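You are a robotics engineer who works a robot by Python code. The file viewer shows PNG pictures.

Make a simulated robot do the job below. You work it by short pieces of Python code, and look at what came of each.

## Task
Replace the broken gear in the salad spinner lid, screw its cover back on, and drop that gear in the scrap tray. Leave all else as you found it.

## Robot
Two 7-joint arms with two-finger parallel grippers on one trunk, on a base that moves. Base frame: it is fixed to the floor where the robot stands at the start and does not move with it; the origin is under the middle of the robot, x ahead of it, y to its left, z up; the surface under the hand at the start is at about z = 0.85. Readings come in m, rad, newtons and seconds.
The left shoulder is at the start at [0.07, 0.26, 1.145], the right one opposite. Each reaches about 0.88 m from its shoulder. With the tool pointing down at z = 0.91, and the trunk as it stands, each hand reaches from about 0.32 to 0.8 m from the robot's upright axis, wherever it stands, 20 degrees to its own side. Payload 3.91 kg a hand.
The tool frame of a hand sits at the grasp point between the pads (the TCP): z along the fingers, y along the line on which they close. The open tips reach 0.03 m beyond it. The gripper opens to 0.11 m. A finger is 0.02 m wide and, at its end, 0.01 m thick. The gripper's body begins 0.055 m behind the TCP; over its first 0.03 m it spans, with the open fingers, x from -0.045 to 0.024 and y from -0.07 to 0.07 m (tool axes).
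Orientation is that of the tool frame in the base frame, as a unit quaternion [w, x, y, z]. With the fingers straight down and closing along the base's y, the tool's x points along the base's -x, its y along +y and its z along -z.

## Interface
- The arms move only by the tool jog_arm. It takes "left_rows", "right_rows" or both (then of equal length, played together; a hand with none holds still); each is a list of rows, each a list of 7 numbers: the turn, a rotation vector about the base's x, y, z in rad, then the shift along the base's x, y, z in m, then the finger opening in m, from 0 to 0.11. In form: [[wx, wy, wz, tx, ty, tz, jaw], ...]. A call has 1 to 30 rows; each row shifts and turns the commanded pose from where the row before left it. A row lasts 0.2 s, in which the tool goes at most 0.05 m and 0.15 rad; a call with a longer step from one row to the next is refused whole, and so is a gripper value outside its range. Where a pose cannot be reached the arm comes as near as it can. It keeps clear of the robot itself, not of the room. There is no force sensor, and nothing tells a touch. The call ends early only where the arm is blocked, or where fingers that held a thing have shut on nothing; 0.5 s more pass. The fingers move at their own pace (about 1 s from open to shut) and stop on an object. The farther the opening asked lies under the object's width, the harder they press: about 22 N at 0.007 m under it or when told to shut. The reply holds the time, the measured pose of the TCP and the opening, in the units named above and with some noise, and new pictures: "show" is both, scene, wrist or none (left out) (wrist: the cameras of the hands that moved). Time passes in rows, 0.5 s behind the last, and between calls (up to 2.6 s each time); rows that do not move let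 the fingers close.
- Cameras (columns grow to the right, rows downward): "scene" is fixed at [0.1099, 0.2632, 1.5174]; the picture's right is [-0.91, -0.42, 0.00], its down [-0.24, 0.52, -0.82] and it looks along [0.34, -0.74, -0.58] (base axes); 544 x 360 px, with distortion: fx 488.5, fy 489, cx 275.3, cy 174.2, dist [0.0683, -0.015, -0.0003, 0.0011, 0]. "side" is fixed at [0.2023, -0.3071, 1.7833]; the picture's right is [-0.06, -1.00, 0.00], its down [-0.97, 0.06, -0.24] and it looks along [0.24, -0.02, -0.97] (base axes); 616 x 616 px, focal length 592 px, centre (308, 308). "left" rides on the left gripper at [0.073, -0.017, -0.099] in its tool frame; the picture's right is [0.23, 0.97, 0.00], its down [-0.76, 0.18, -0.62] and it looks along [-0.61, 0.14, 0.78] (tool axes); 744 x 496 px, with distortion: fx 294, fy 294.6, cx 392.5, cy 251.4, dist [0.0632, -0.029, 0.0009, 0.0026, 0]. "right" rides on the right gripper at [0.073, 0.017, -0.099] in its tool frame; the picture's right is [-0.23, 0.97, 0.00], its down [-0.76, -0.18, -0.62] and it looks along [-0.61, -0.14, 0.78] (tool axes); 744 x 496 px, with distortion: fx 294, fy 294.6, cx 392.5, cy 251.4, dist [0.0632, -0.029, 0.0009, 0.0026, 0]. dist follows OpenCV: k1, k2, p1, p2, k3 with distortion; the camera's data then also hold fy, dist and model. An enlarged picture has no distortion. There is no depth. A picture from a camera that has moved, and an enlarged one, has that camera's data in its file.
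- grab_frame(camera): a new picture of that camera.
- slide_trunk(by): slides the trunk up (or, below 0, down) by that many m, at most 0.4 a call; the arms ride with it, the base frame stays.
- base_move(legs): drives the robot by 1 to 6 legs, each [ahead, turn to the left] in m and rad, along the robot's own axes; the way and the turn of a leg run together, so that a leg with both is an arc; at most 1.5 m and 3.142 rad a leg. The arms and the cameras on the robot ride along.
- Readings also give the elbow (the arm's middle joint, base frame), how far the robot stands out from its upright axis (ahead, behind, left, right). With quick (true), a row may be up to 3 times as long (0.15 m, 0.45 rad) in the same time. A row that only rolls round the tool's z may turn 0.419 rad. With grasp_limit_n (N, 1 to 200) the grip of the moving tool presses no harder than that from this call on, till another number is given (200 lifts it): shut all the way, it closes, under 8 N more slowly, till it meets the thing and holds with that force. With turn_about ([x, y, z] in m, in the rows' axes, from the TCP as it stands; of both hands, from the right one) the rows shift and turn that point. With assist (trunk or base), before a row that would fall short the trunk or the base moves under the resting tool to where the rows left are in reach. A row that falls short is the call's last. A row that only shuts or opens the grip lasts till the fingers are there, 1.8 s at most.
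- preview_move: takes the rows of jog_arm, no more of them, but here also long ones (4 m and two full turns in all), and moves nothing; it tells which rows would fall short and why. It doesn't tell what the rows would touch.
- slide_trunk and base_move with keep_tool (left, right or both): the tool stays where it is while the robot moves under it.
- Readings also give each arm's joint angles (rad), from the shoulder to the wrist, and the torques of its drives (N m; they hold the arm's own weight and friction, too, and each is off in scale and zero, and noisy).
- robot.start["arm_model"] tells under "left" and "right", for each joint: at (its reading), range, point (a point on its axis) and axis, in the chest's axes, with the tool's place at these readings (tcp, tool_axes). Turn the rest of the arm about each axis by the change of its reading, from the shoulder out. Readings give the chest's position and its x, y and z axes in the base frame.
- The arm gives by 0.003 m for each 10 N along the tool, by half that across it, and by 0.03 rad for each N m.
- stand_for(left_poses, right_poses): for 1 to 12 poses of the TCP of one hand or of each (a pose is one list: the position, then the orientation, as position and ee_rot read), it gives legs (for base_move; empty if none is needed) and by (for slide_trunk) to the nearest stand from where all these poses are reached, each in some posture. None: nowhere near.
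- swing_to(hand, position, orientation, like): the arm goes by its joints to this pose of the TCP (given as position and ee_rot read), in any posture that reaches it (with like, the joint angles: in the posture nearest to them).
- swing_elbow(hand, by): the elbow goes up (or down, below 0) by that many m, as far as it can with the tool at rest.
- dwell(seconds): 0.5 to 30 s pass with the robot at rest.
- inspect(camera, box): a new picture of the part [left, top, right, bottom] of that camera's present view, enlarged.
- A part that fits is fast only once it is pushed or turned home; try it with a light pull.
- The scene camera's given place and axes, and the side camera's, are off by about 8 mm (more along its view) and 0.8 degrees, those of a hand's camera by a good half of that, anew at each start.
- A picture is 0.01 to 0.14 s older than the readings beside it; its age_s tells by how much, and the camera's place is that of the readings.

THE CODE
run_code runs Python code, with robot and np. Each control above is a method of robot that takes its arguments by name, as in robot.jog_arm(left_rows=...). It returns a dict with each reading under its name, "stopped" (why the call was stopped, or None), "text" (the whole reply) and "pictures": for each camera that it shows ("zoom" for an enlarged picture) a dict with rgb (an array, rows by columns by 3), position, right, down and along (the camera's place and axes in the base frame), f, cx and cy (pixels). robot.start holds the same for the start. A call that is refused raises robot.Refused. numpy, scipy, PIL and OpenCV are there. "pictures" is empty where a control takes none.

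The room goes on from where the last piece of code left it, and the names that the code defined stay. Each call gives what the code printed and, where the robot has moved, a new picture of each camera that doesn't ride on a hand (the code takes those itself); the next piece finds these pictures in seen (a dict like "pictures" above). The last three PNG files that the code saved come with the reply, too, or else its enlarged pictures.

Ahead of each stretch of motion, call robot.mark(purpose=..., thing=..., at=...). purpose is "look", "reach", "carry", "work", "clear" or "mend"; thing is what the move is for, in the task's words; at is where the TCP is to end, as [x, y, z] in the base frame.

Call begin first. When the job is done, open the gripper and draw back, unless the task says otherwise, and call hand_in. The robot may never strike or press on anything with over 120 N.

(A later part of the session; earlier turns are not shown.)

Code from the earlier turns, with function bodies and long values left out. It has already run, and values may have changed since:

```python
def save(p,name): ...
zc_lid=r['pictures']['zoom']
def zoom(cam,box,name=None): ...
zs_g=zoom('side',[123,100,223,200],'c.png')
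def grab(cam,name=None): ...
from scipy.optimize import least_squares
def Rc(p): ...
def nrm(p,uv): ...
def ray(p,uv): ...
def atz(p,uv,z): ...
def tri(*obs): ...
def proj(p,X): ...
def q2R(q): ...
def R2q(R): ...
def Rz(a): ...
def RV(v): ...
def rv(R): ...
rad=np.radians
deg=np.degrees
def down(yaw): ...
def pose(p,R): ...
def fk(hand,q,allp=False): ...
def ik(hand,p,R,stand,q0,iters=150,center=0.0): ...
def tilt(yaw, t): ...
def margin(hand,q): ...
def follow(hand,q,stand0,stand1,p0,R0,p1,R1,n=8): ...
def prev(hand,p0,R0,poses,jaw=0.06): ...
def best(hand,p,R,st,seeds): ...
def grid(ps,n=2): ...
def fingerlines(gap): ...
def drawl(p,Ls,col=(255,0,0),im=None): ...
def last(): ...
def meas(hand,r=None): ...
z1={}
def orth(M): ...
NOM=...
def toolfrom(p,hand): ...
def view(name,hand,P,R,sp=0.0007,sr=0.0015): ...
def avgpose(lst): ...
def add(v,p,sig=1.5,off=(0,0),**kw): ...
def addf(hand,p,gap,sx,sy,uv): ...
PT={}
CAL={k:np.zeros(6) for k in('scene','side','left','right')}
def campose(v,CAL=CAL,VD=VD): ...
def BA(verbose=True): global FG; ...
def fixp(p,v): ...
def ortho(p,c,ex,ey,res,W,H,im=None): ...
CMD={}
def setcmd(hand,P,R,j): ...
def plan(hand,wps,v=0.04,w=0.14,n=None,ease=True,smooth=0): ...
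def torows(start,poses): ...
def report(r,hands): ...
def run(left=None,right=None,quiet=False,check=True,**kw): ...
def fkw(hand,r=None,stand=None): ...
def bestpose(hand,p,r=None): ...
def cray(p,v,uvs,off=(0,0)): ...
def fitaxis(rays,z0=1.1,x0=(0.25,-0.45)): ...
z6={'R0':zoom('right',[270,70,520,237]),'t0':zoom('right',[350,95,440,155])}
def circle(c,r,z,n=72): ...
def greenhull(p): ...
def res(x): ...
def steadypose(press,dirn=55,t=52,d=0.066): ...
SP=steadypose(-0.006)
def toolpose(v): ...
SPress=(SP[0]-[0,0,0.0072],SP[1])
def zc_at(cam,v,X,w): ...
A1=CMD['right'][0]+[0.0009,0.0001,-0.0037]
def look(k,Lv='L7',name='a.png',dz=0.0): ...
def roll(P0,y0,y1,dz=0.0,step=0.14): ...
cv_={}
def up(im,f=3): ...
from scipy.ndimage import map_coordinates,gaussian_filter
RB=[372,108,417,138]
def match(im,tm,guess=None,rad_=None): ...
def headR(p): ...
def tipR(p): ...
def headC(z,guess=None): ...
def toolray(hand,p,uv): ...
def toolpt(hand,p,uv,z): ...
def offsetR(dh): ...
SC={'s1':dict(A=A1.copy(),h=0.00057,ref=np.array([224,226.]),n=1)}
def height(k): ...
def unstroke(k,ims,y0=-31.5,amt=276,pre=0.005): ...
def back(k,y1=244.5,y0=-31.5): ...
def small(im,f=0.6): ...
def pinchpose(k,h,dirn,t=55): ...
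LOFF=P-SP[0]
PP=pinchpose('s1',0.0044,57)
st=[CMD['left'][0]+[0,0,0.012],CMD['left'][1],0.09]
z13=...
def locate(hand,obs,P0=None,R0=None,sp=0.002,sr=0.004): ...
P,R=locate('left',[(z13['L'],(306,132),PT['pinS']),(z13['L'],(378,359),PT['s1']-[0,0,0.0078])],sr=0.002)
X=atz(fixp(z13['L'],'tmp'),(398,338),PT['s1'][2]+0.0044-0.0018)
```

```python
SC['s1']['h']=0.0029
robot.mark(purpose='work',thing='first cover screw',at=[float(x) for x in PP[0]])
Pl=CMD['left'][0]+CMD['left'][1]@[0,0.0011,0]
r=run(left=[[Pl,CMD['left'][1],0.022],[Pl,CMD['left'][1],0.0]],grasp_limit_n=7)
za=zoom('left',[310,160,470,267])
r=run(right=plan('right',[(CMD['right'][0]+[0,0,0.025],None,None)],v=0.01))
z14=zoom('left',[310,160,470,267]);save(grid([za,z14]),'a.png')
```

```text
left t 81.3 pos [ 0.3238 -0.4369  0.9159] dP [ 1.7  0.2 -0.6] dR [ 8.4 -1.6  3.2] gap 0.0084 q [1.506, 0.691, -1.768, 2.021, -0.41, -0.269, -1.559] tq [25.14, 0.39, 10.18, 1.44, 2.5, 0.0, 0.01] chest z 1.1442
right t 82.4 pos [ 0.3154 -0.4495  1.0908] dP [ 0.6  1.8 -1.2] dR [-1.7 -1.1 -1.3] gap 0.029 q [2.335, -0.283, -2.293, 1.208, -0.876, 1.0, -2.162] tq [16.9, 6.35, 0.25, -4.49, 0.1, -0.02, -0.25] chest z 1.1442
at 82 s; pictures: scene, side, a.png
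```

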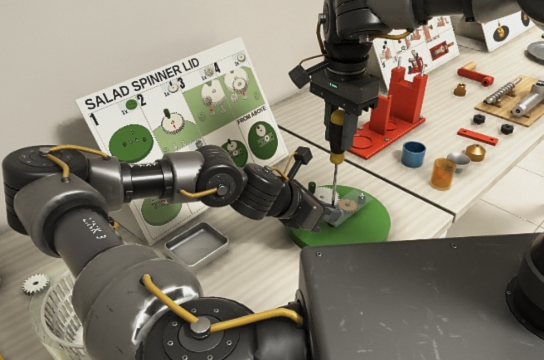

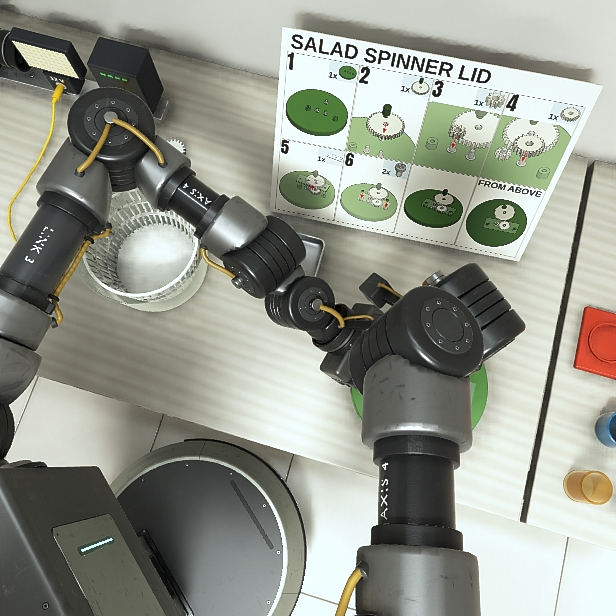

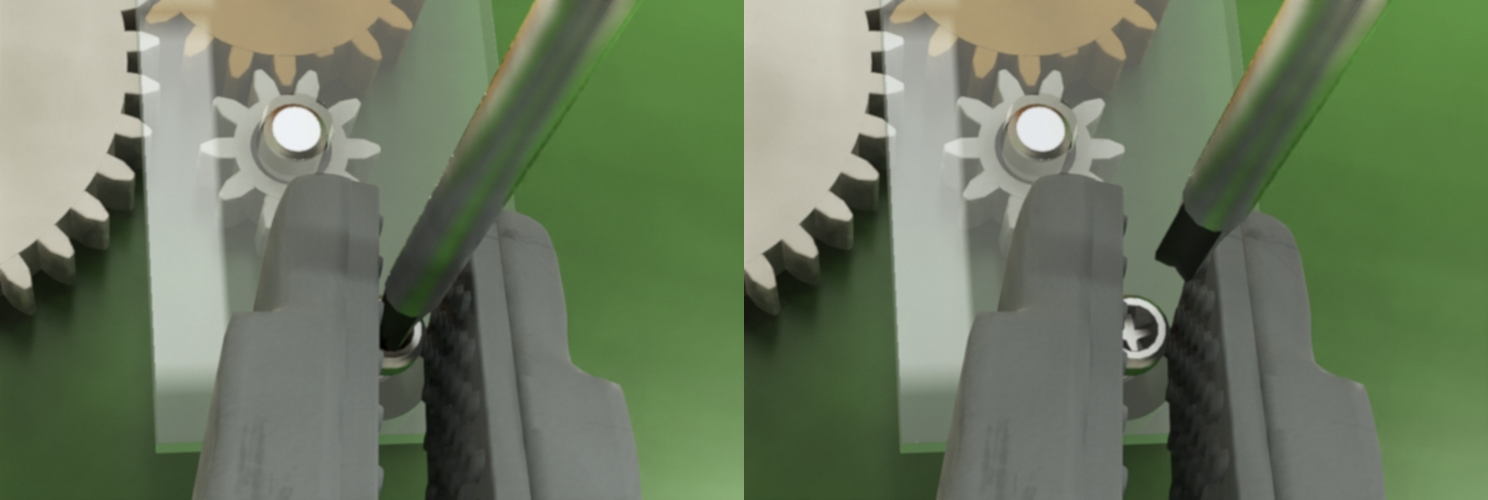

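```python
robot.mark(purpose='reach',thing='second cover screw',at=[0.2804,-0.5442,1.062])
A2=A1+(PT['s2']-PT['s1'])+[-0.0006,0.0003,0]
Pl=CMD['left'][0]-[0,0,0.001];Rl=CMD['left'][1]
run(left=[[Pl,Rl,0.0],[Pl,Rl,0.025]],grasp_limit_n=200,quiet=True)
lp=plan('left',[(Pl+[0.02,0.03,0.002],None,0.09),(SP[0]+[0,0,0.006],SP[1],None),(SPress[0],None,None)],v=0.012)
rp=plan('right',[(A2+[0,0,0.02],down(215),None),(A2+[0,0,0.005],down(200),None)],v=0.03)
r=run(left=lp,right=rp+roll(A2+[0,0,0.005],200,-31.5,step=0.41))
z15=look('s2');e,s,t,p=offsetR(0.005+0.0037);print(e,s,t);print(height('s1')[:3])
u,s=headC(z15['C'],(224,226));print(u,s)
save(grid([p,zc_at('left','L7',PT['s1']+[0,0,0.006],110)]),'b.png')
```

```text
left t 87.2 pos [ 0.3626 -0.4125  0.8983] dP [3.4 0.9 2.1] dR [ 1.2 -0.8  4.2] gap 0.0899 q [1.513, 0.78, -1.813, 2.004, -0.41, -0.157, -1.644] tq [21.26, 0.78, 7.61, 2.0, 0.95, 0.21, -0.03] chest z 1.1445
right t 87.2 pos [ 0.2825 -0.5429  1.0704] dP [ 1.5  0.9 -0.8] dR [-2.5 -1.4 -7.6] gap 0.029 q [2.14, -0.199, -2.241, 0.942, -1.274, 0.899, 2.162] tq [19.13, 4.3, 0.36, -3.71, 0.0, -0.05, -0.3] chest z 1.1445
[-0.0008 -0.0004  0.    ] 0.07544339574879147 [353. 258.]
(np.float64(0.0028756998902906947), np.float64(-2.045607655715477), 0.9478126168251038)
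[225.9913 223.8814] 0.880621612071991
at 87 s; pictures: scene, side, a.png, b.png
```

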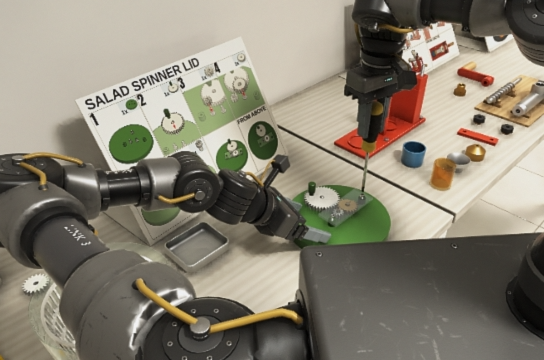

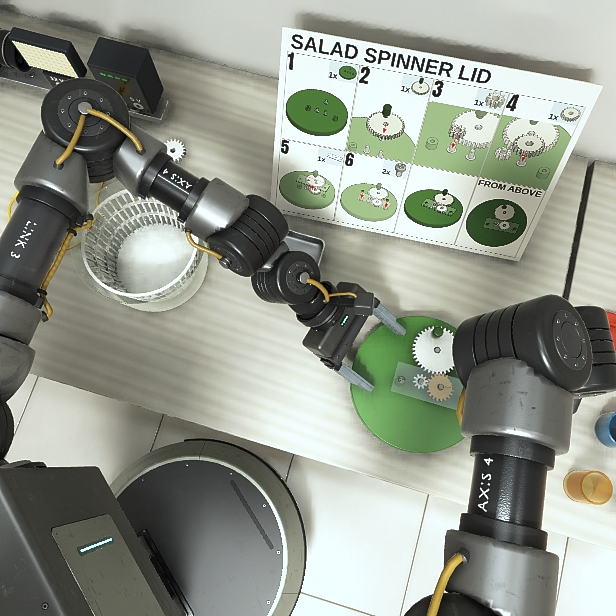

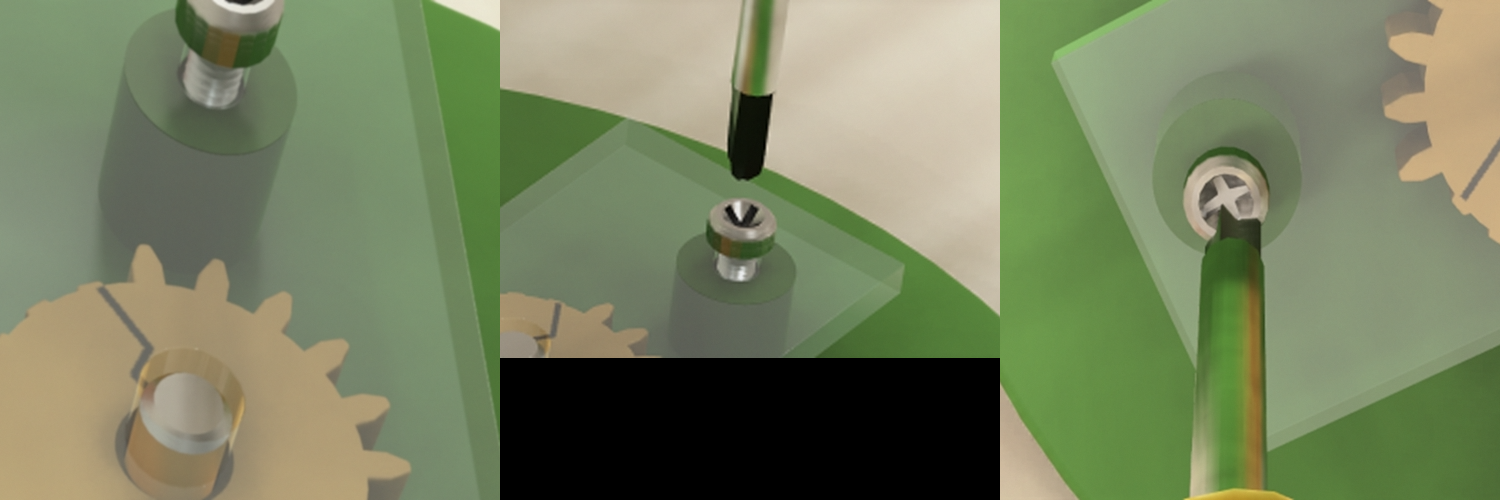

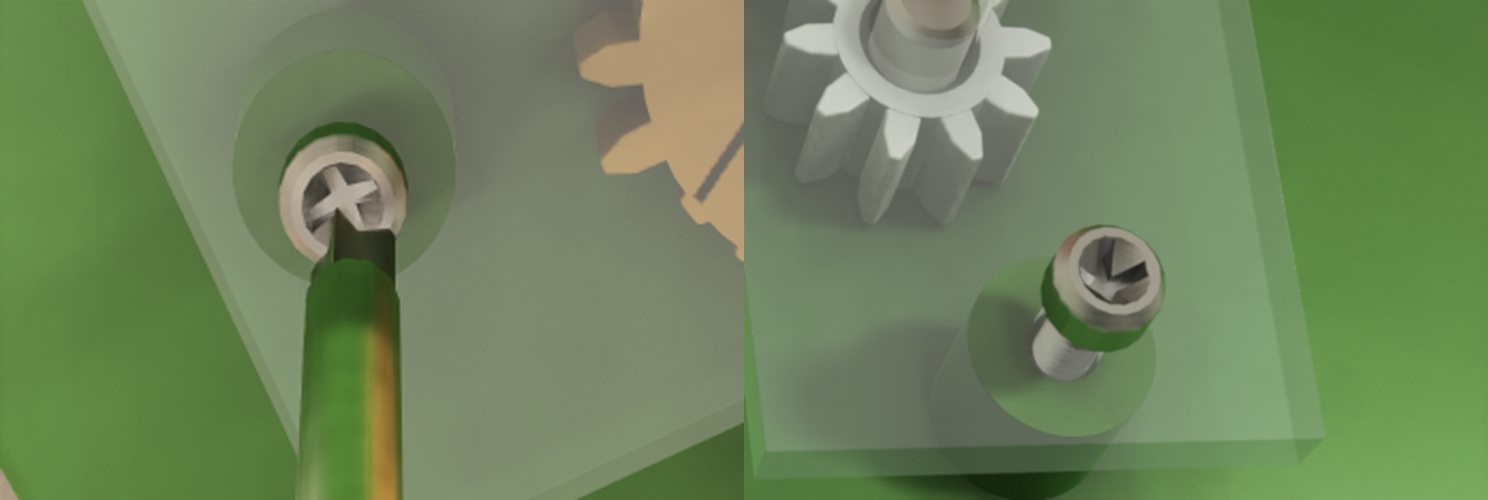

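```python
SC['s2']=dict(A=A2.copy(),h=0.0,ref=np.array(u),n=0)
robot.mark(purpose='work',thing='second cover screw',at=[float(x) for x in A2-[0,0,0.002]])
ims=[]
for i in range(6):
    h0=SC['s2']['h']
    if i: back('s2')
    unstroke('s2',ims,pre=0.0055 if i==0 else 0.005)
    if SC['s2']['h']-h0<0.0003: break
save(small(grid(ims,6)),'a.png')
```

```text
s2 n 1 corr [-0.85 -0.41] cmd [-0.85 -0.41] tip [353. 258.] h 0.37 dx -0.1 sc 0.77 q [-0.974, 0.963, -2.428] tq [16.27, 4.23, 1.3, -2.93, 0.17, 0.11, -0.38]
s2 n 2 corr [ 0.78 -0.34] cmd [-0.07 -0.75] tip [353. 256.] h 0.98 dx 0.2 sc 0.78 q [-0.918, 0.988, -2.396] tq [17.27, 3.88, -0.17, -3.5, 0.49, 0.22, -0.33]
s2 n 3 corr [-0.31 -0.23] cmd [-0.38 -0.99] tip [355. 259.] h 1.50 dx 0.2 sc 0.76 q [-0.956, 0.979, -2.419] tq [17.98, 4.39, -0.28, -3.09, 0.29, 0.01, -0.35]
s2 n 4 corr [0.98 1.36] cmd [0.6  0.37] tip [354.5 258. ] h 2.07 dx 0.1 sc 0.73 q [-0.949, 0.972, -2.41] tq [17.22, 3.98, 0.1, -2.85, 0.53, 0.09, -0.37]
s2 n 5 corr [-1.26 -0.17] cmd [-0.66  0.2 ] tip [356. 264.] h 2.66 dx 0.5 sc 0.70 q [-0.972, 0.97, -2.431] tq [16.61, 4.01, 0.23, -3.13, 0.13, 0.24, -0.25]
s2 n 6 corr [ 0.59 -0.93] cmd [-0.07 -0.72] tip [356. 263.] h 3.01 dx -1.0 sc 0.72 q [-0.949, 0.984, -2.419] tq [17.28, 3.78, -0.58, -3.63, 0.16, 0.02, -0.23]
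at 134 s; pictures: scene, side, a.png
```

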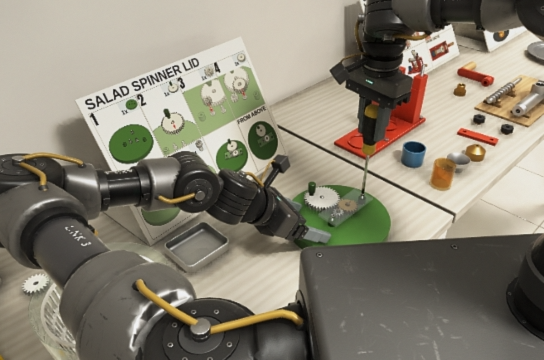

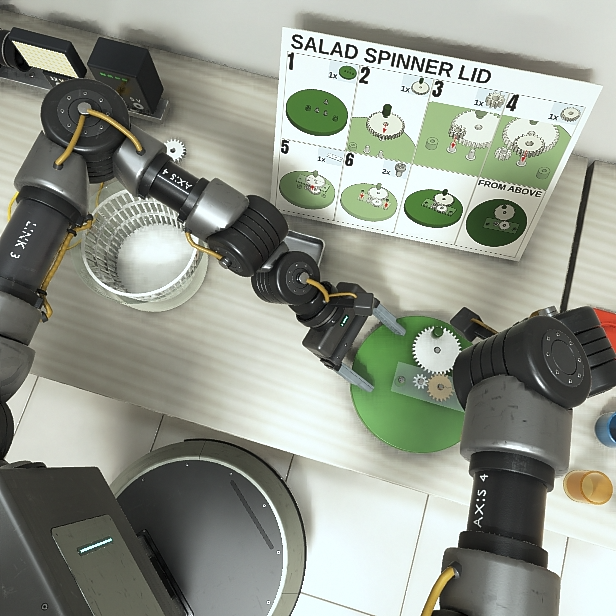

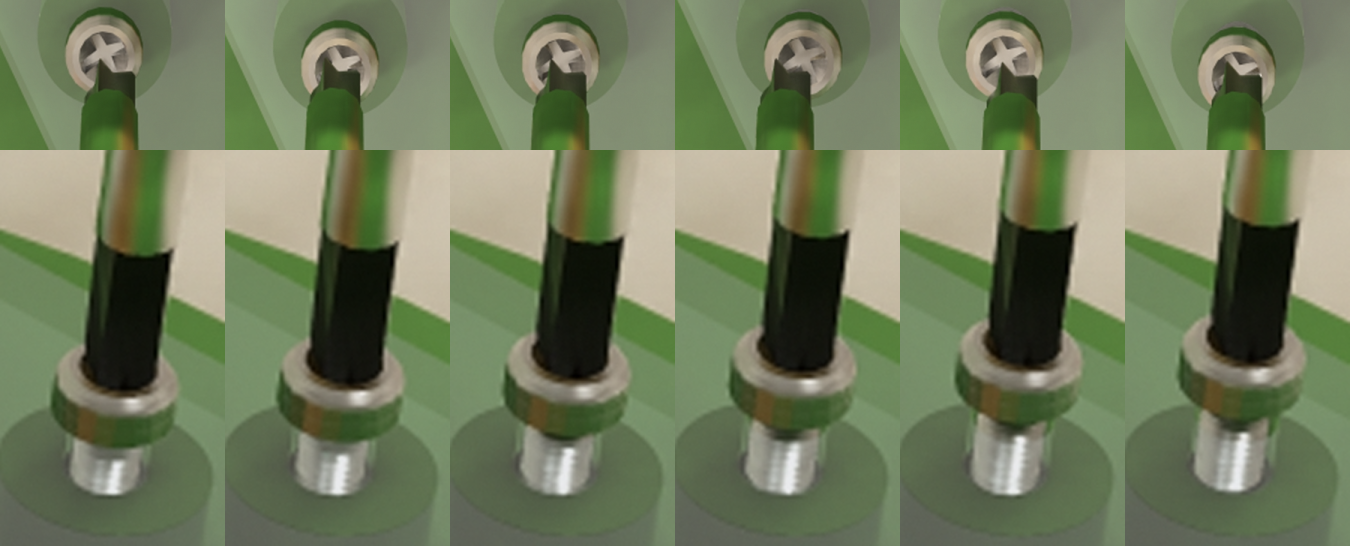

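```python
r=run(right=[[CMD['right'][0]+[0,0,0.0015],CMD['right'][1],0.],[CMD['right'][0]+[0,0,0.003],CMD['right'][1],0.]])
h,dx,sc,z=height('s2');print(h,dx,sc)
cv_['R16']=(zoom('right',[270,10,560,203]),list(CMD['right']))
save(grid([z,cv_['R16'][0]]),'a.png')
print('knob',tri((fixp(zc_lid,'scene'),(146,70)),(fixp(z6['Ll'],'L6'),(780-744,163))))
```

```text
right t 134.5 pos [ 0.2802 -0.5438  1.0664] dP [-0.7  0.7 -0.5] dR [-1.1  1.7 -1.3] gap 0.029 q [2.215, -0.197, -2.407, 1.084, -0.951, 0.988, -2.416] tq [19.44, 4.36, -0.5, -4.0, 0.0, -0.04, -0.27] chest z 1.1448
0.0030306054270217556 -0.7541209575621015 0.7238648533821106
knob (array([ 0.379 , -0.5073,  0.9168]), array([0.0001, 0.0001]))
at 134 s; pictures: scene, side, a.png
```

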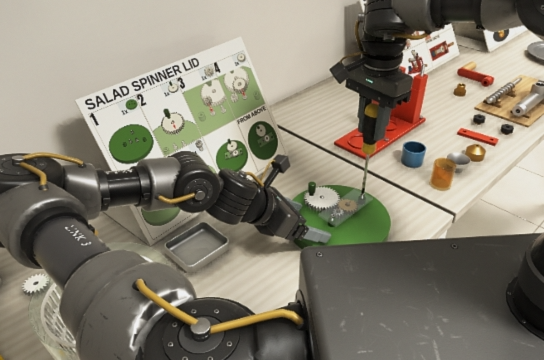

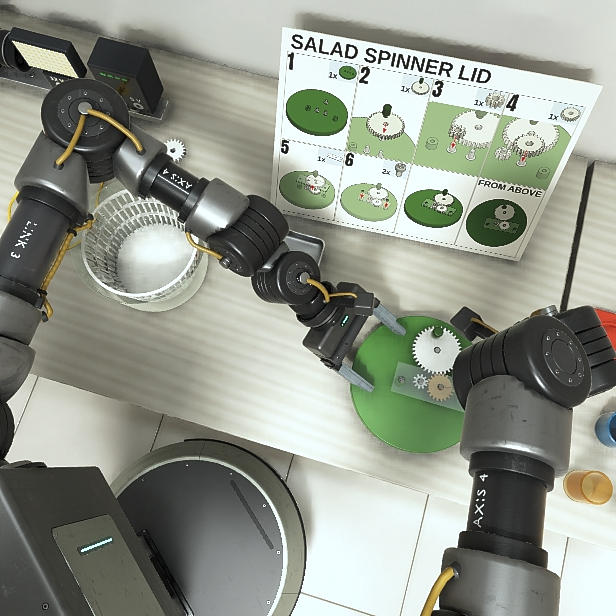

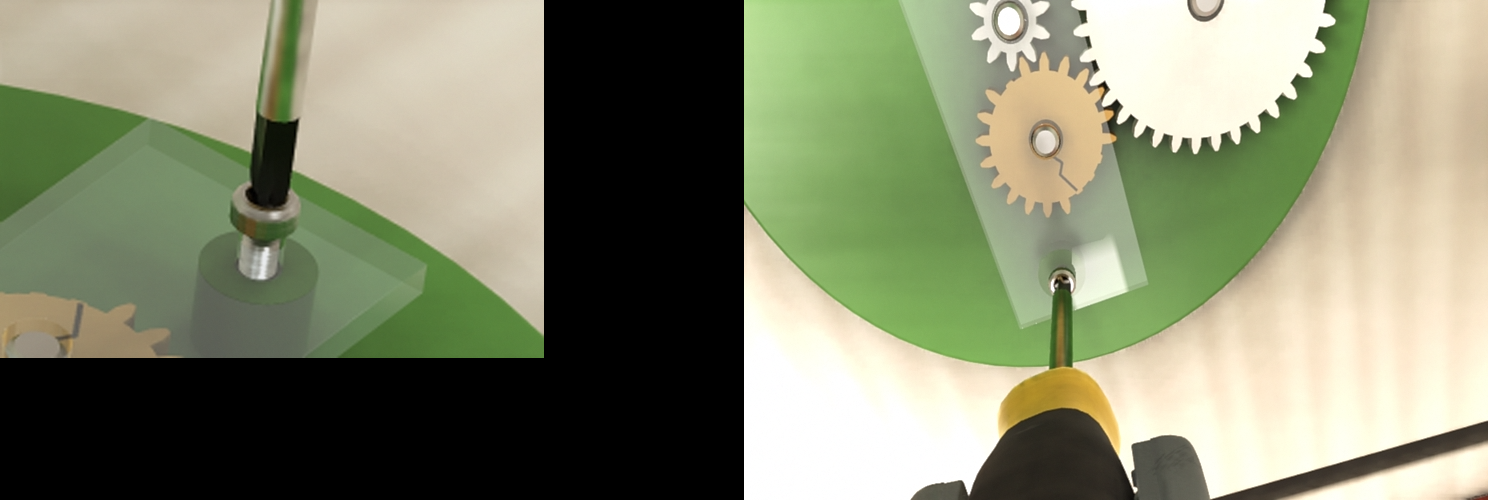

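```python
robot.mark(purpose='clear',thing='second cover screw',at=[float(x) for x in CMD['right'][0]+[0,0,0.03]])
zz0=z
r=run(right=[[CMD['right'][0]+[0,0,0.002],CMD['right'][1],0.]])
h,dx,sc,z=height('s2');print(h,dx,sc);zz1=z
if h<0.0036:
    r=run(right=[[CMD['right'][0]+[0,0,0.005],CMD['right'][1],0.]])
    h,dx,sc,z=height('s2');print(h,dx,sc)
save(grid([up(k['rgb'][120:310,200:325]) for k in(z15['C'],zz0,zz1,z)],4),'a.png')
save(grid([zoom('right',RB),zc_at('left','L7',PT['s2'],80)]),'b.png')
```

```text
right t 135.0 pos [ 0.282  -0.5449  1.069 ] dP [ 1.1 -0.4  0.1] dR [-2.8  0.6 -4.1] gap 0.029 q [2.218, -0.202, -2.414, 1.075, -0.951, 0.997, -2.419] tq [18.67, 4.57, -0.2, -4.11, 0.23, 0.07, -0.34] chest z 1.1449
0.003151436977113368 -0.8137147241461746 0.7670509815216064
right t 135.6 pos [ 0.2817 -0.5431  1.0754] dP [0.8 1.4 1.5] dR [-2.8  0.6 -4.1] gap 0.029 q [2.227, -0.204, -2.416, 1.075, -0.953, 1.007, -2.421] tq [18.64, 4.46, 0.07, -4.82, 0.07, 0.01, -0.26] chest z 1.1449
0.0032349562612762213 -0.8539723474612173 0.8229665756225586
at 136 s; pictures: scene, side, a.png, b.png
```

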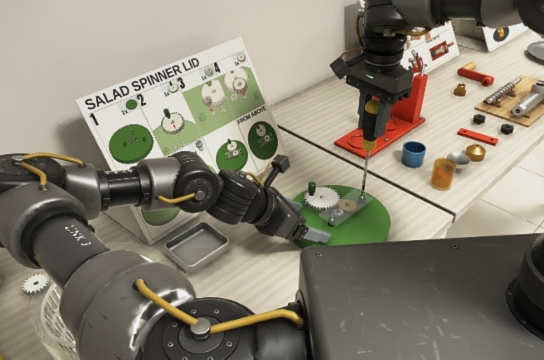

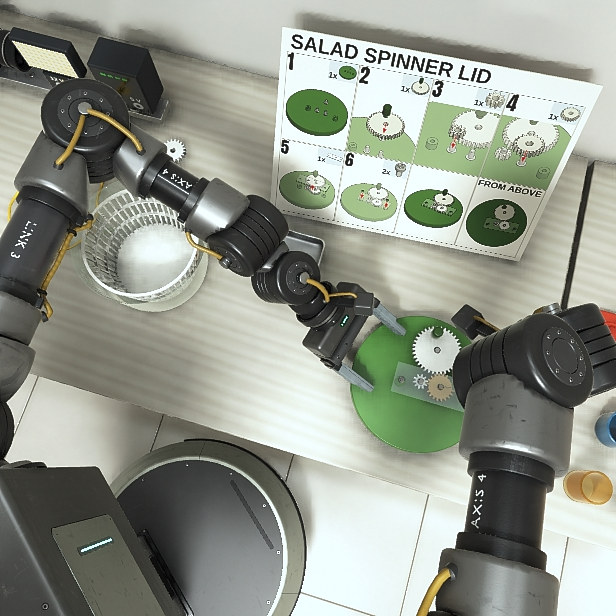

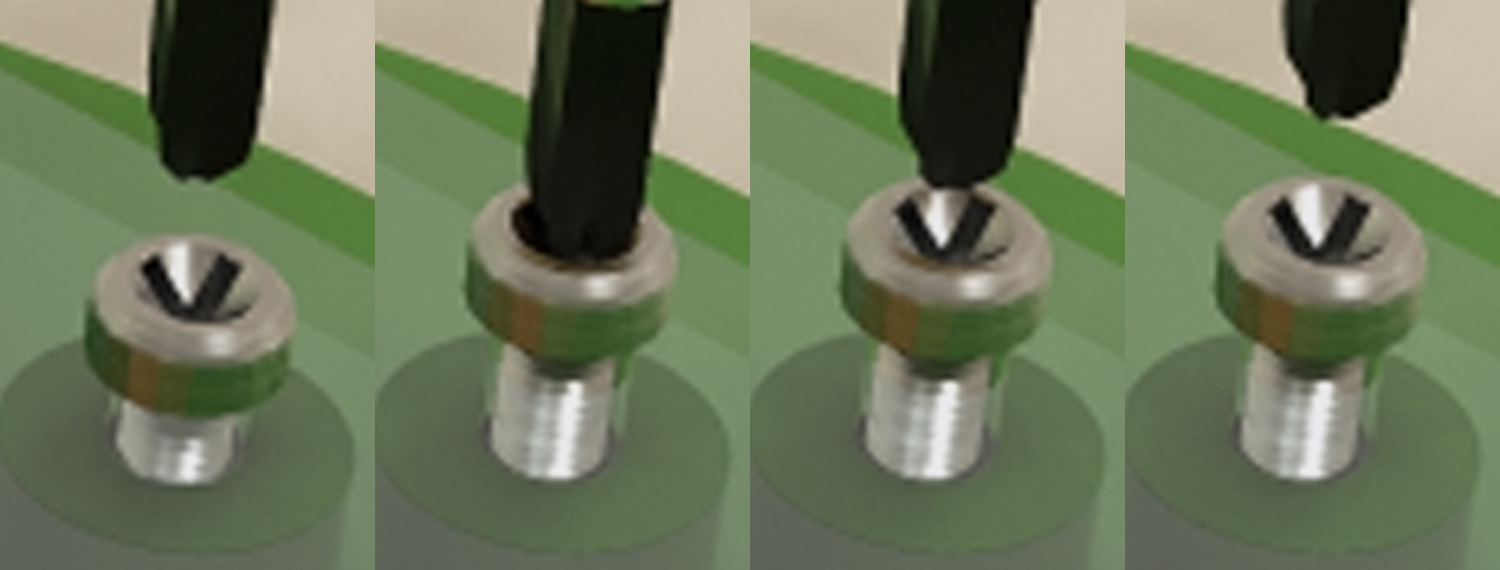

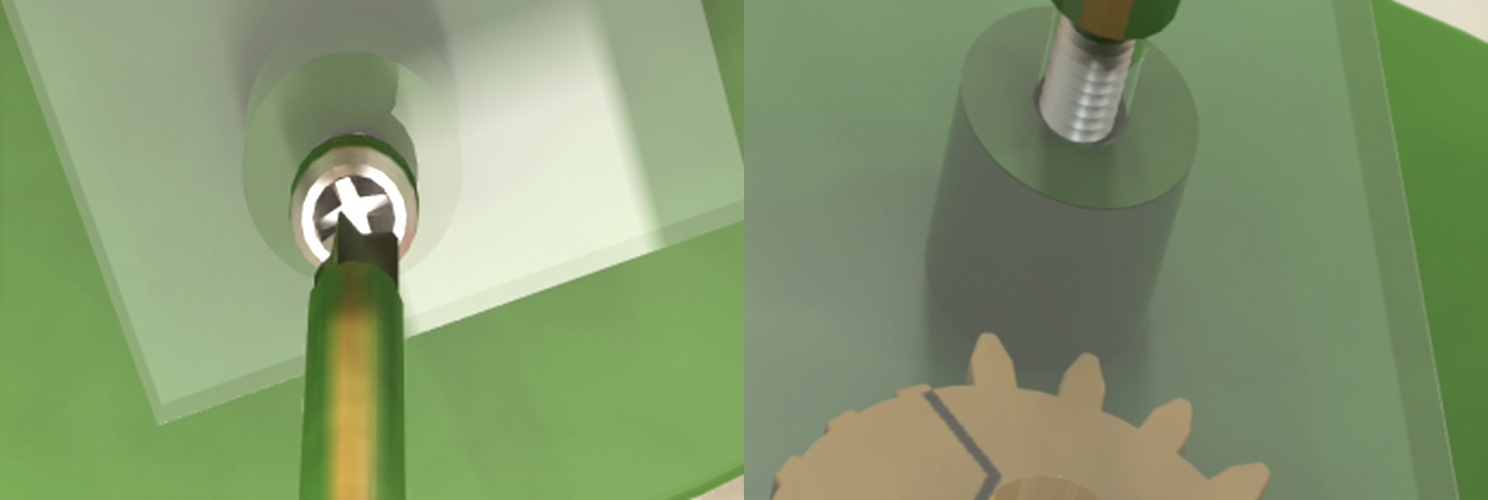

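```python
robot.mark(purpose='work',thing='second cover screw',at=[float(x) for x in A2-[0,0,0.002]])
SC['s2']['h']=0.003
Pu=CMD['right'][0]
run(right=roll(Pu,244.5,58.5,step=0.41),quiet=True)
e,s,t,p=offsetR(Pu[2]-A2[2]-0.003+0.0037);print(e,s,t,headR(p));save(p,'b.png')
```

```text
[0.0002 0.001  0.    ] 0.09058425465057611 [356. 261.] (array([364., 225.]), np.float64(0.09058425465057611))
at 138 s; pictures: scene, side, b.png
```

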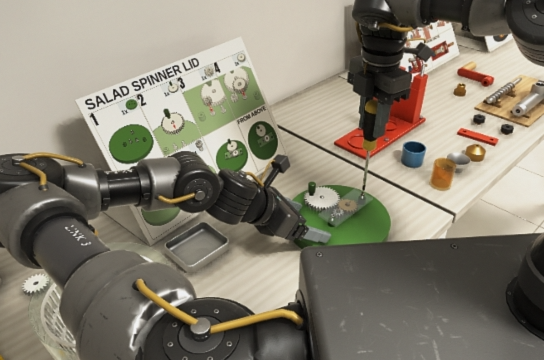

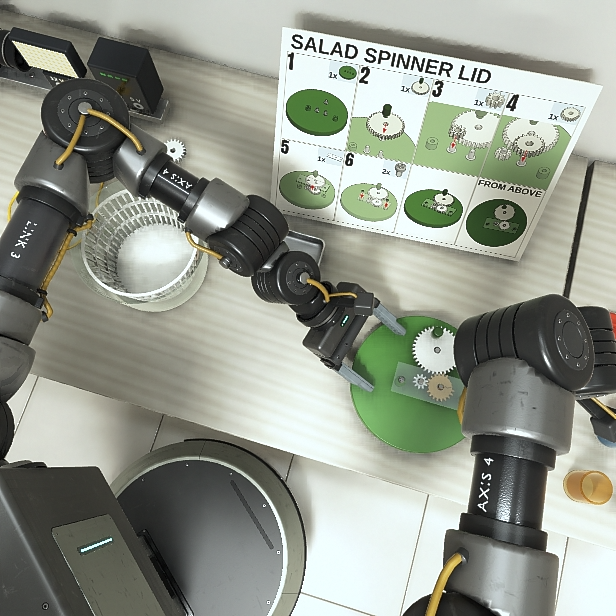

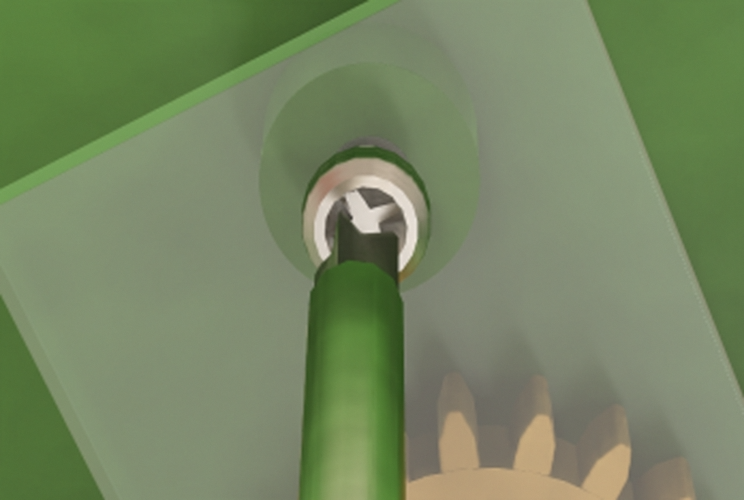

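```python
ims=[]
unstroke('s2',ims,y0=58.5,amt=186,pre=0.005)
zz0=height('s2')[3]
r=run(right=[[CMD['right'][0]+[0,0,0.0015],CMD['right'][1],0.],[CMD['right'][0]+[0,0,0.0027],CMD['right'][1],0.]])
h,dx,sc,z=height('s2');print(h,dx,sc)
save(grid([up(k['rgb'][120:310,200:325]) for k in(zz0,z)],2),'a.png')
```

```text
s2 n 7 corr [0.24 0.97] cmd [0.17 0.24] tip [356. 261.] h 2.91 dx -2.6 sc 0.73 q [-0.976, 0.97, -2.431] tq [18.91, 4.7, -0.12, -4.1, 0.21, 0.0, -0.38]
right t 141.8 pos [ 0.2802 -0.5428  1.0662] dP [-1.   0.7 -0.7] dR [-5.5  1.2 -1.3] gap 0.029 q [2.213, -0.197, -2.393, 1.082, -0.976, 0.977, -2.431] tq [19.21, 3.75, 0.19, -3.77, 0.1, -0.01, -0.33] chest z 1.1448
0.003649789758404246 -1.1447277399202327 0.6865883469581604
at 142 s; pictures: scene, side, a.png
```

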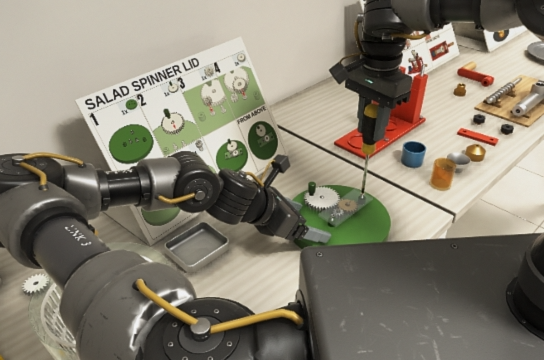

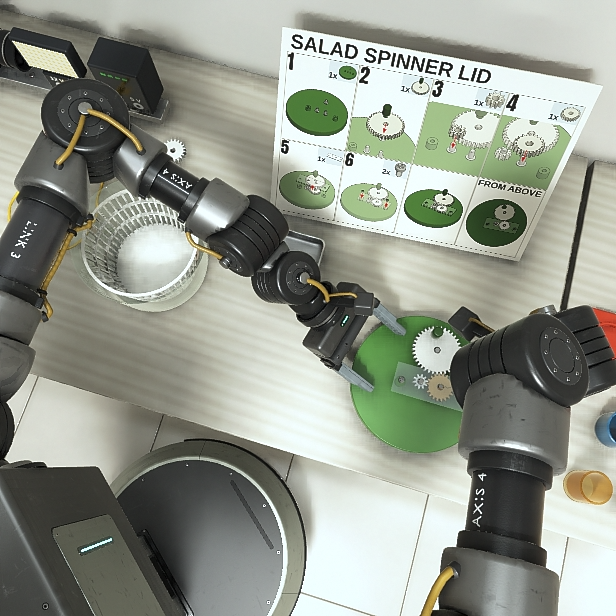

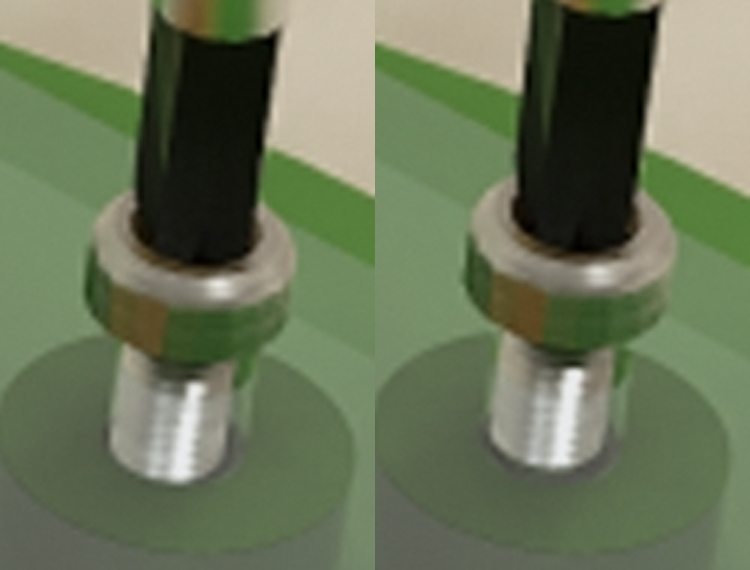

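```python
robot.mark(purpose='clear',thing='second cover screw',at=[float(x) for x in CMD['right'][0]+[0,0,0.03]])
zz0=z
r=run(right=[[CMD['right'][0]+[0,0,0.0012],CMD['right'][1],0.]])
h,dx,sc,z=height('s2');print(h,dx,sc)
save(grid([up(k['rgb'][90:310,200:325]) for k in(zz0,z)],2),'a.png')
```

```text
right t 142.3 pos [ 0.2815 -0.5423  1.0685] dP [0.3 1.2 0.4] dR [-2.8  0.6 -1.3] gap 0.029 q [2.215, -0.201, -2.398, 1.075, -0.974, 0.986, -2.433] tq [18.73, 4.1, -0.14, -4.37, 0.07, -0.11, -0.32] chest z 1.1448
0.002850357019913437 -1.926965593767405 0.7756447196006775
at 142 s; pictures: scene, side, a.png
```

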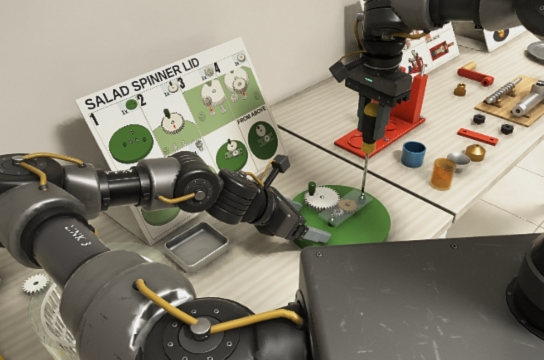

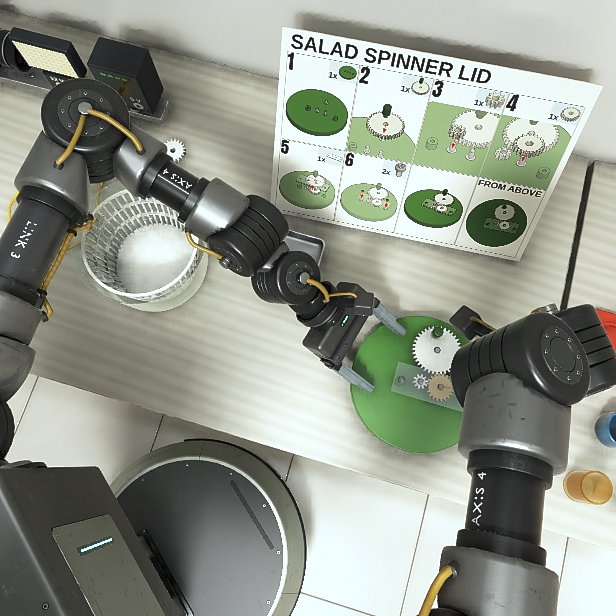

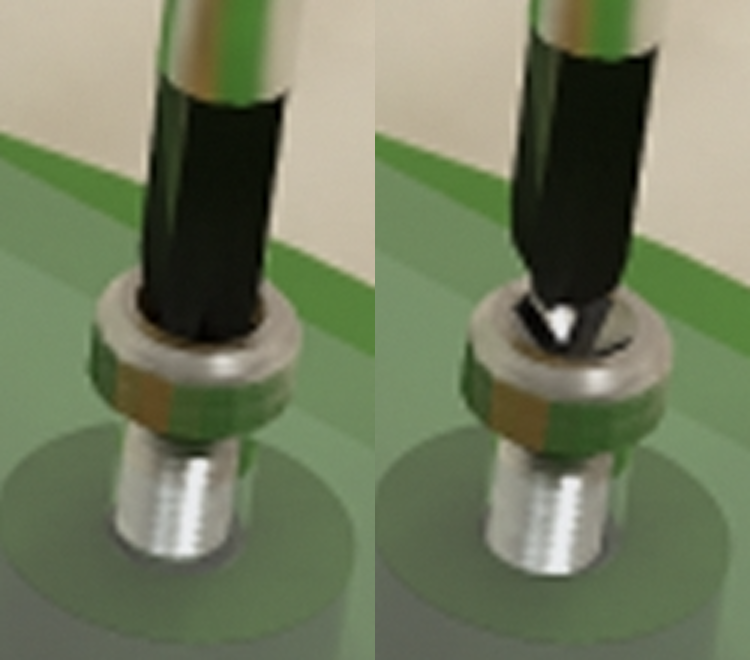

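```python
EU=np.array([np.cos(rad(250)),np.sin(rad(250)),0]);EV=np.array([np.cos(rad(-20)),np.sin(rad(-20)),0]);EZ=np.array([0,0,1.])
def uv_(u,v,z): return np.r_[PT['pinS'][:2],z]+EU*u+EV*v
for k in('c1','c2','c3','c4','s1','s2','pinM','pinB'): print(k,np.round(np.array([EU,EV])@(PT[k]-PT['pinS'])*1e3,1))
robot.mark(purpose='clear',thing='screwdriver',at=[0.05,-0.61,1.13])
rp=plan('right',[(CMD['right'][0]+[0,0,0.008],None,None)],n=1);rp+=plan(rp[-1],[(rp[-1][0]+[0,0,0.035],None,None),([0.16,-0.57,1.13],None,None),([0.05,-0.61,1.13],None,None)],smooth=1)
r=run(right=rp)
print(height('s1')[:3],height('s2')[:3])
zs_cov=zoom('side',[380,320,485,425])
GC=uv_(0.060,-0.0041,0.8838+0.0297)
robot.mark(purpose='reach',thing='cover',at=[float(x) for x in GC])
st=[CMD['left'][0]+[0,0,0.015],CMD['left'][1],0.09]
r=run(left=[st]+plan(st,[(CMD['left'][0]+[-0.01,-0.015,0.06],tilt(58,42),0.056),(GC-LOFF+[0,0,0.04],tilt(69,3),None),(GC-LOFF+[0,0,0.018],down(70),None)],smooth=1))
z17={'L':zoom('left',[270,120,540,300]),'C':zoom('scene',[300,160,400,230]),'Lf':grab('left')}
save(grid([z17['L'],z17['C'],z17['Lf'],zs_cov]),'a.png')
```

```text
c1 [-39.9  18.8]
c2 [-39.8 -26.9]
c3 [ 80.  -26.8]
c4 [79.9 19.1]
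s1 [-28.9  -8. ]
s2 [69. -8.]
pinM [30.4 -0. ]
pinB [12.8 53.4]
right t 144.6 pos [ 0.0502 -0.6097  1.1292] dP [ 0.2  0.3 -0.8] dR [-1.1  1.7 -1.3] gap 0.029 q [2.454, 0.344, -2.393, 1.546, -1.162, 0.826, -2.719] tq [15.75, -0.49, 2.07, -3.51, 0.06, -0.08, -0.29] chest z 1.1464
(np.float64(0.00285441654296889), np.float64(-2.041903425830414), 0.9005076289176941) (np.float64(0.0028797880830305823), np.float64(-2.3051052675250157), 0.832461953163147)
left t 147.1 pos [ 0.2886 -0.5364  0.9316] dP [ 2.1  1.3 -0.6] dR [ 5.1 -3.8 -1.9] gap 0.0559 q [1.841, -0.262, -2.107, 0.853, -1.274, 0.592, -1.312] tq [30.64, 3.85, 5.04, -2.37, 0.16, 0.04, 0.02] chest z 1.1464
at 147 s; pictures: scene, side, a.png
```

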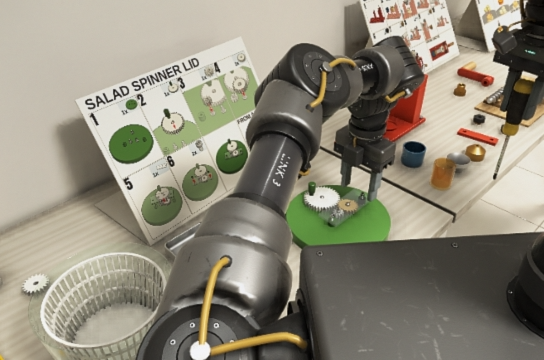

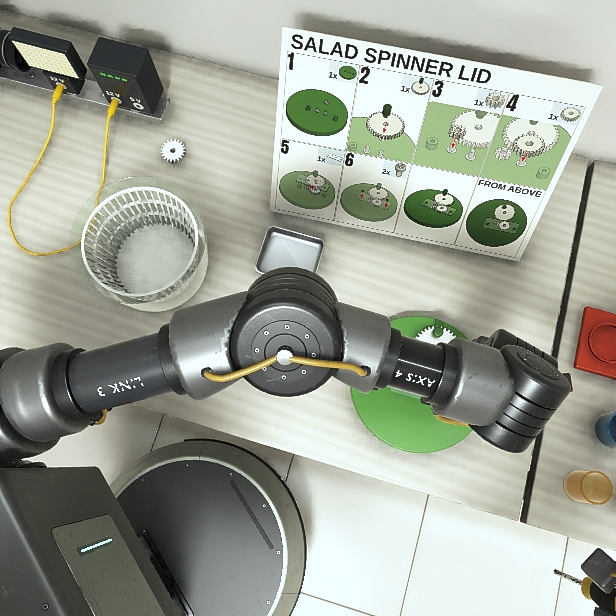

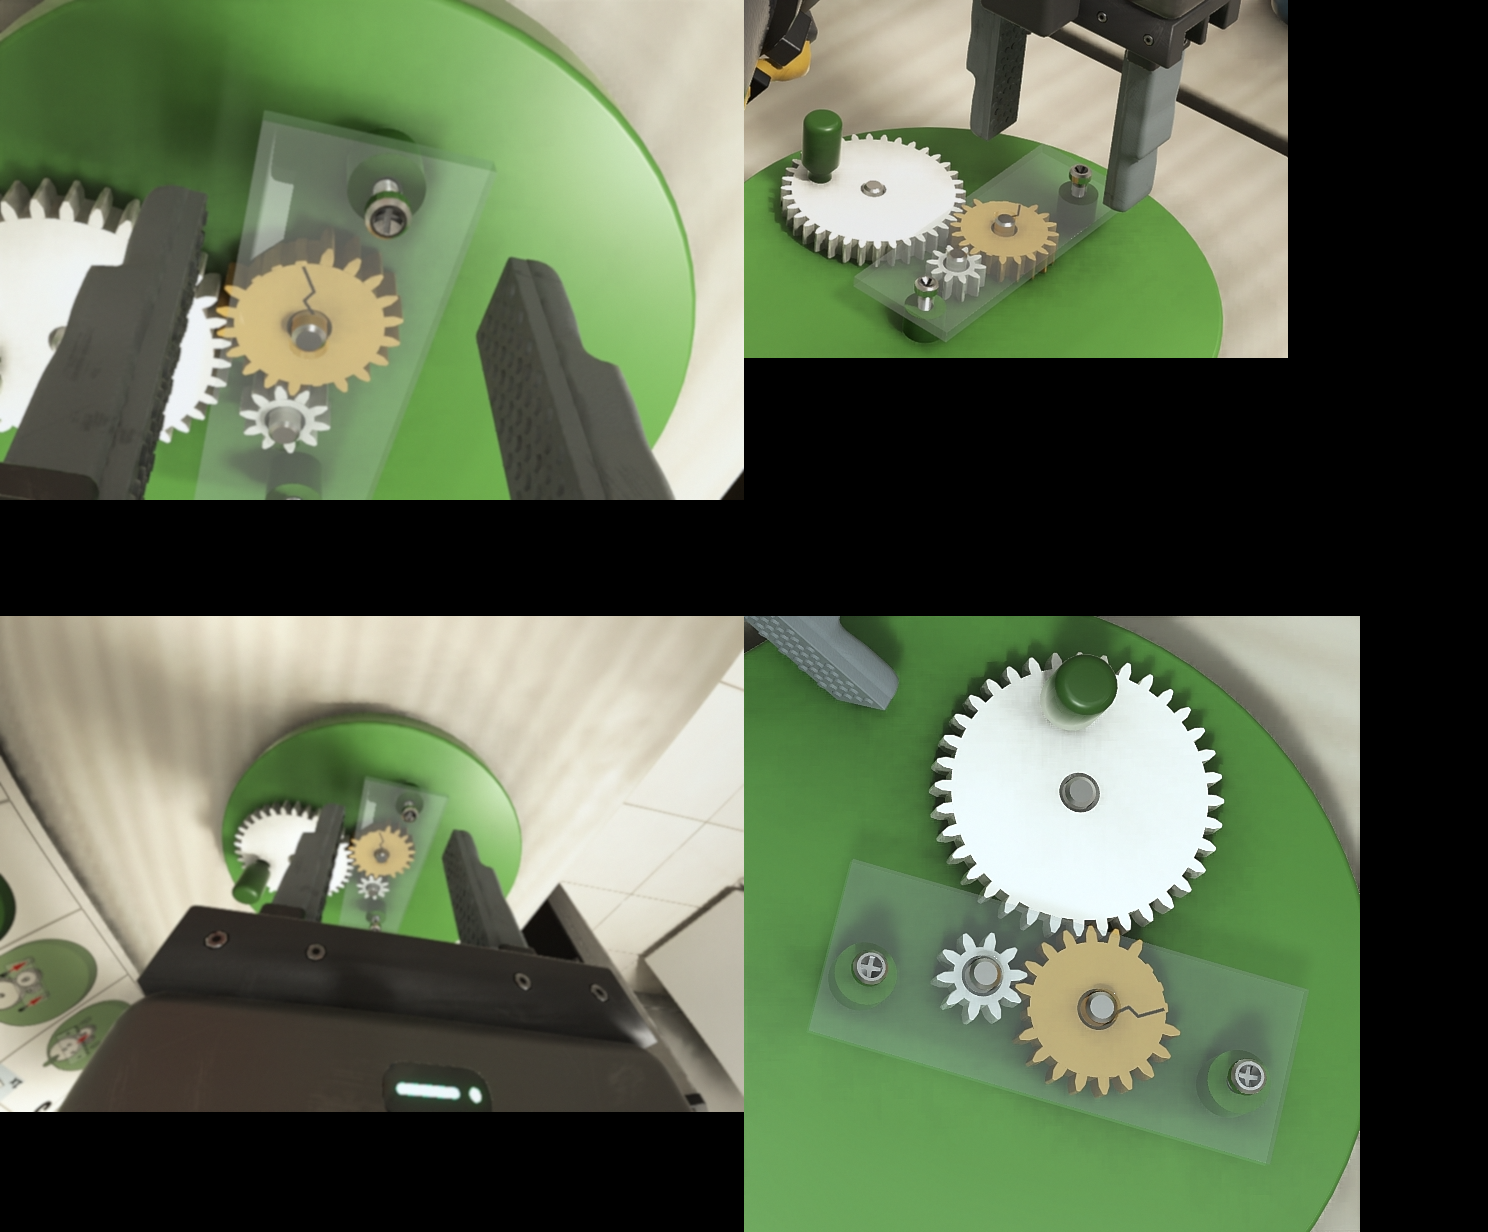

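```python
P,R=locate('left',[(z17['L'],(309,336),PT['pinM']),(z17['L'],(283,430),PT['pinS']),(z17['L'],(262,122),PT['c4']),(z17['L'],(495,169),PT['c3']),(z17['L'],(387,181),PT['s2']-[0,0,0.0078])],sr=0.002)
print(P-GC,rv(R@down(70).T))
z17['C2']=zoom('scene',[335,172,390,208])
view('tmp','left',P,R)
def fl2(gap,P,R):
    Ls=[]
    for s in(-1,1):
        y0=s*(gap/2+0.0007);c=[(-.0097,y0,0.0),(-.0097,y0,.0297),(.0097,y0,.0297),(.0097,y0,0.0)]
        for i in range(3): Ls.append((c[i],c[i+1]))
    return np.array(Ls)@R.T+P
def gearlines(c,N,ph,z,m=0.002):
    ra=m*(N/2+1);rp_=m*N/2;rf=m*(N/2-1.25);pts=[]
    for i in range(N):
        a=rad(ph)+2*np.pi*i/N
        for rr,w in((rf,-0.0015),(rp_,-0.0013),(ra,-0.0004),(ra,0.0004),(rp_,0.0013),(rf,0.0015)):
            pts.append([c[0]+rr*np.cos(a+w/rr),c[1]+rr*np.sin(a+w/rr),z])
    pts=np.array(pts+pts[:1]);return np.stack([pts[:-1],pts[1:]],1)
def phase(p,c,N,z,chan=None,m=0.002,mask=None):
    a=np.linspace(0,2*np.pi,1440,endpoint=False);im=p['rgb'].astype(float);im=im.mean(2) if chan is None else im@np.array(chan)
    v=0
    for rr in(m*N/2-0.0005,m*N/2+0.0005,m*N/2+0.001):
        u=proj(p,np.c_[c[0]+rr*np.cos(a),c[1]+rr*np.sin(a),np.full(len(a),z)]);v=v+map_coordinates(im,[u[:,1],u[:,0]],order=1)
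    ok=np.ones(len(a),bool) if mask is None else mask(deg(a))
    v=np.clip(v-np.percentile(v[ok],62),0,None)*ok
    return deg(np.angle((v*np.exp(1j*N*a)).sum()))/N%(360/N)
phG=phase(fixp(zs_g,'side'),PT['gear'],20,PT['gear'][2]);print('spare',PT['gear'],phG)
G=PT['gear'];Ls=np.r_[gearlines(G,20,phG,G[2]),gearlines(G,20,phG,G[2]-0.012)]
q=fixp(zs_cov,'side');ZG=0.8843
phM=phase(q,PT['pinM'],20,ZG,chan=[1,0,-1]);phS=phase(q,PT['pinS'],10,ZG,chan=[0,0,1]);phB=phase(q,PT['pinB'],36,ZG,chan=[0,0,1]);print(phM,phS,phB)
L2_=np.r_[gearlines(PT['pinM'],20,phM,ZG),gearlines(PT['pinS'],10,phS,ZG),gearlines(PT['pinB'],36,phB,ZG)]
save(grid([drawl(fixp(z17['C2'],'scene'),fl2(0.0559,P,R)),drawl(fixp(z1['L_gear'],'L1'),Ls),drawl(fixp(z1['R_lid'],'R1'),L2_),drawl(q,L2_)[:500]]),'a.png')
```

```text
locate d [ 1.95 -0.4   1.5   0.39  0.31 -0.36] res [-0.   0.   1.4 -0.7  0.1 -5.4 -0.5 -1.4 -0.8  7.9]
[ 0.0013 -0.001   0.0202] [ 0.0055 -0.0035 -0.0023]
spare [ 0.7362 -0.1059  0.8605] 7.888408630963522
15.94310467360124 16.056861737990978 3.0424458221699187
at 147 s; pictures: a.png
```

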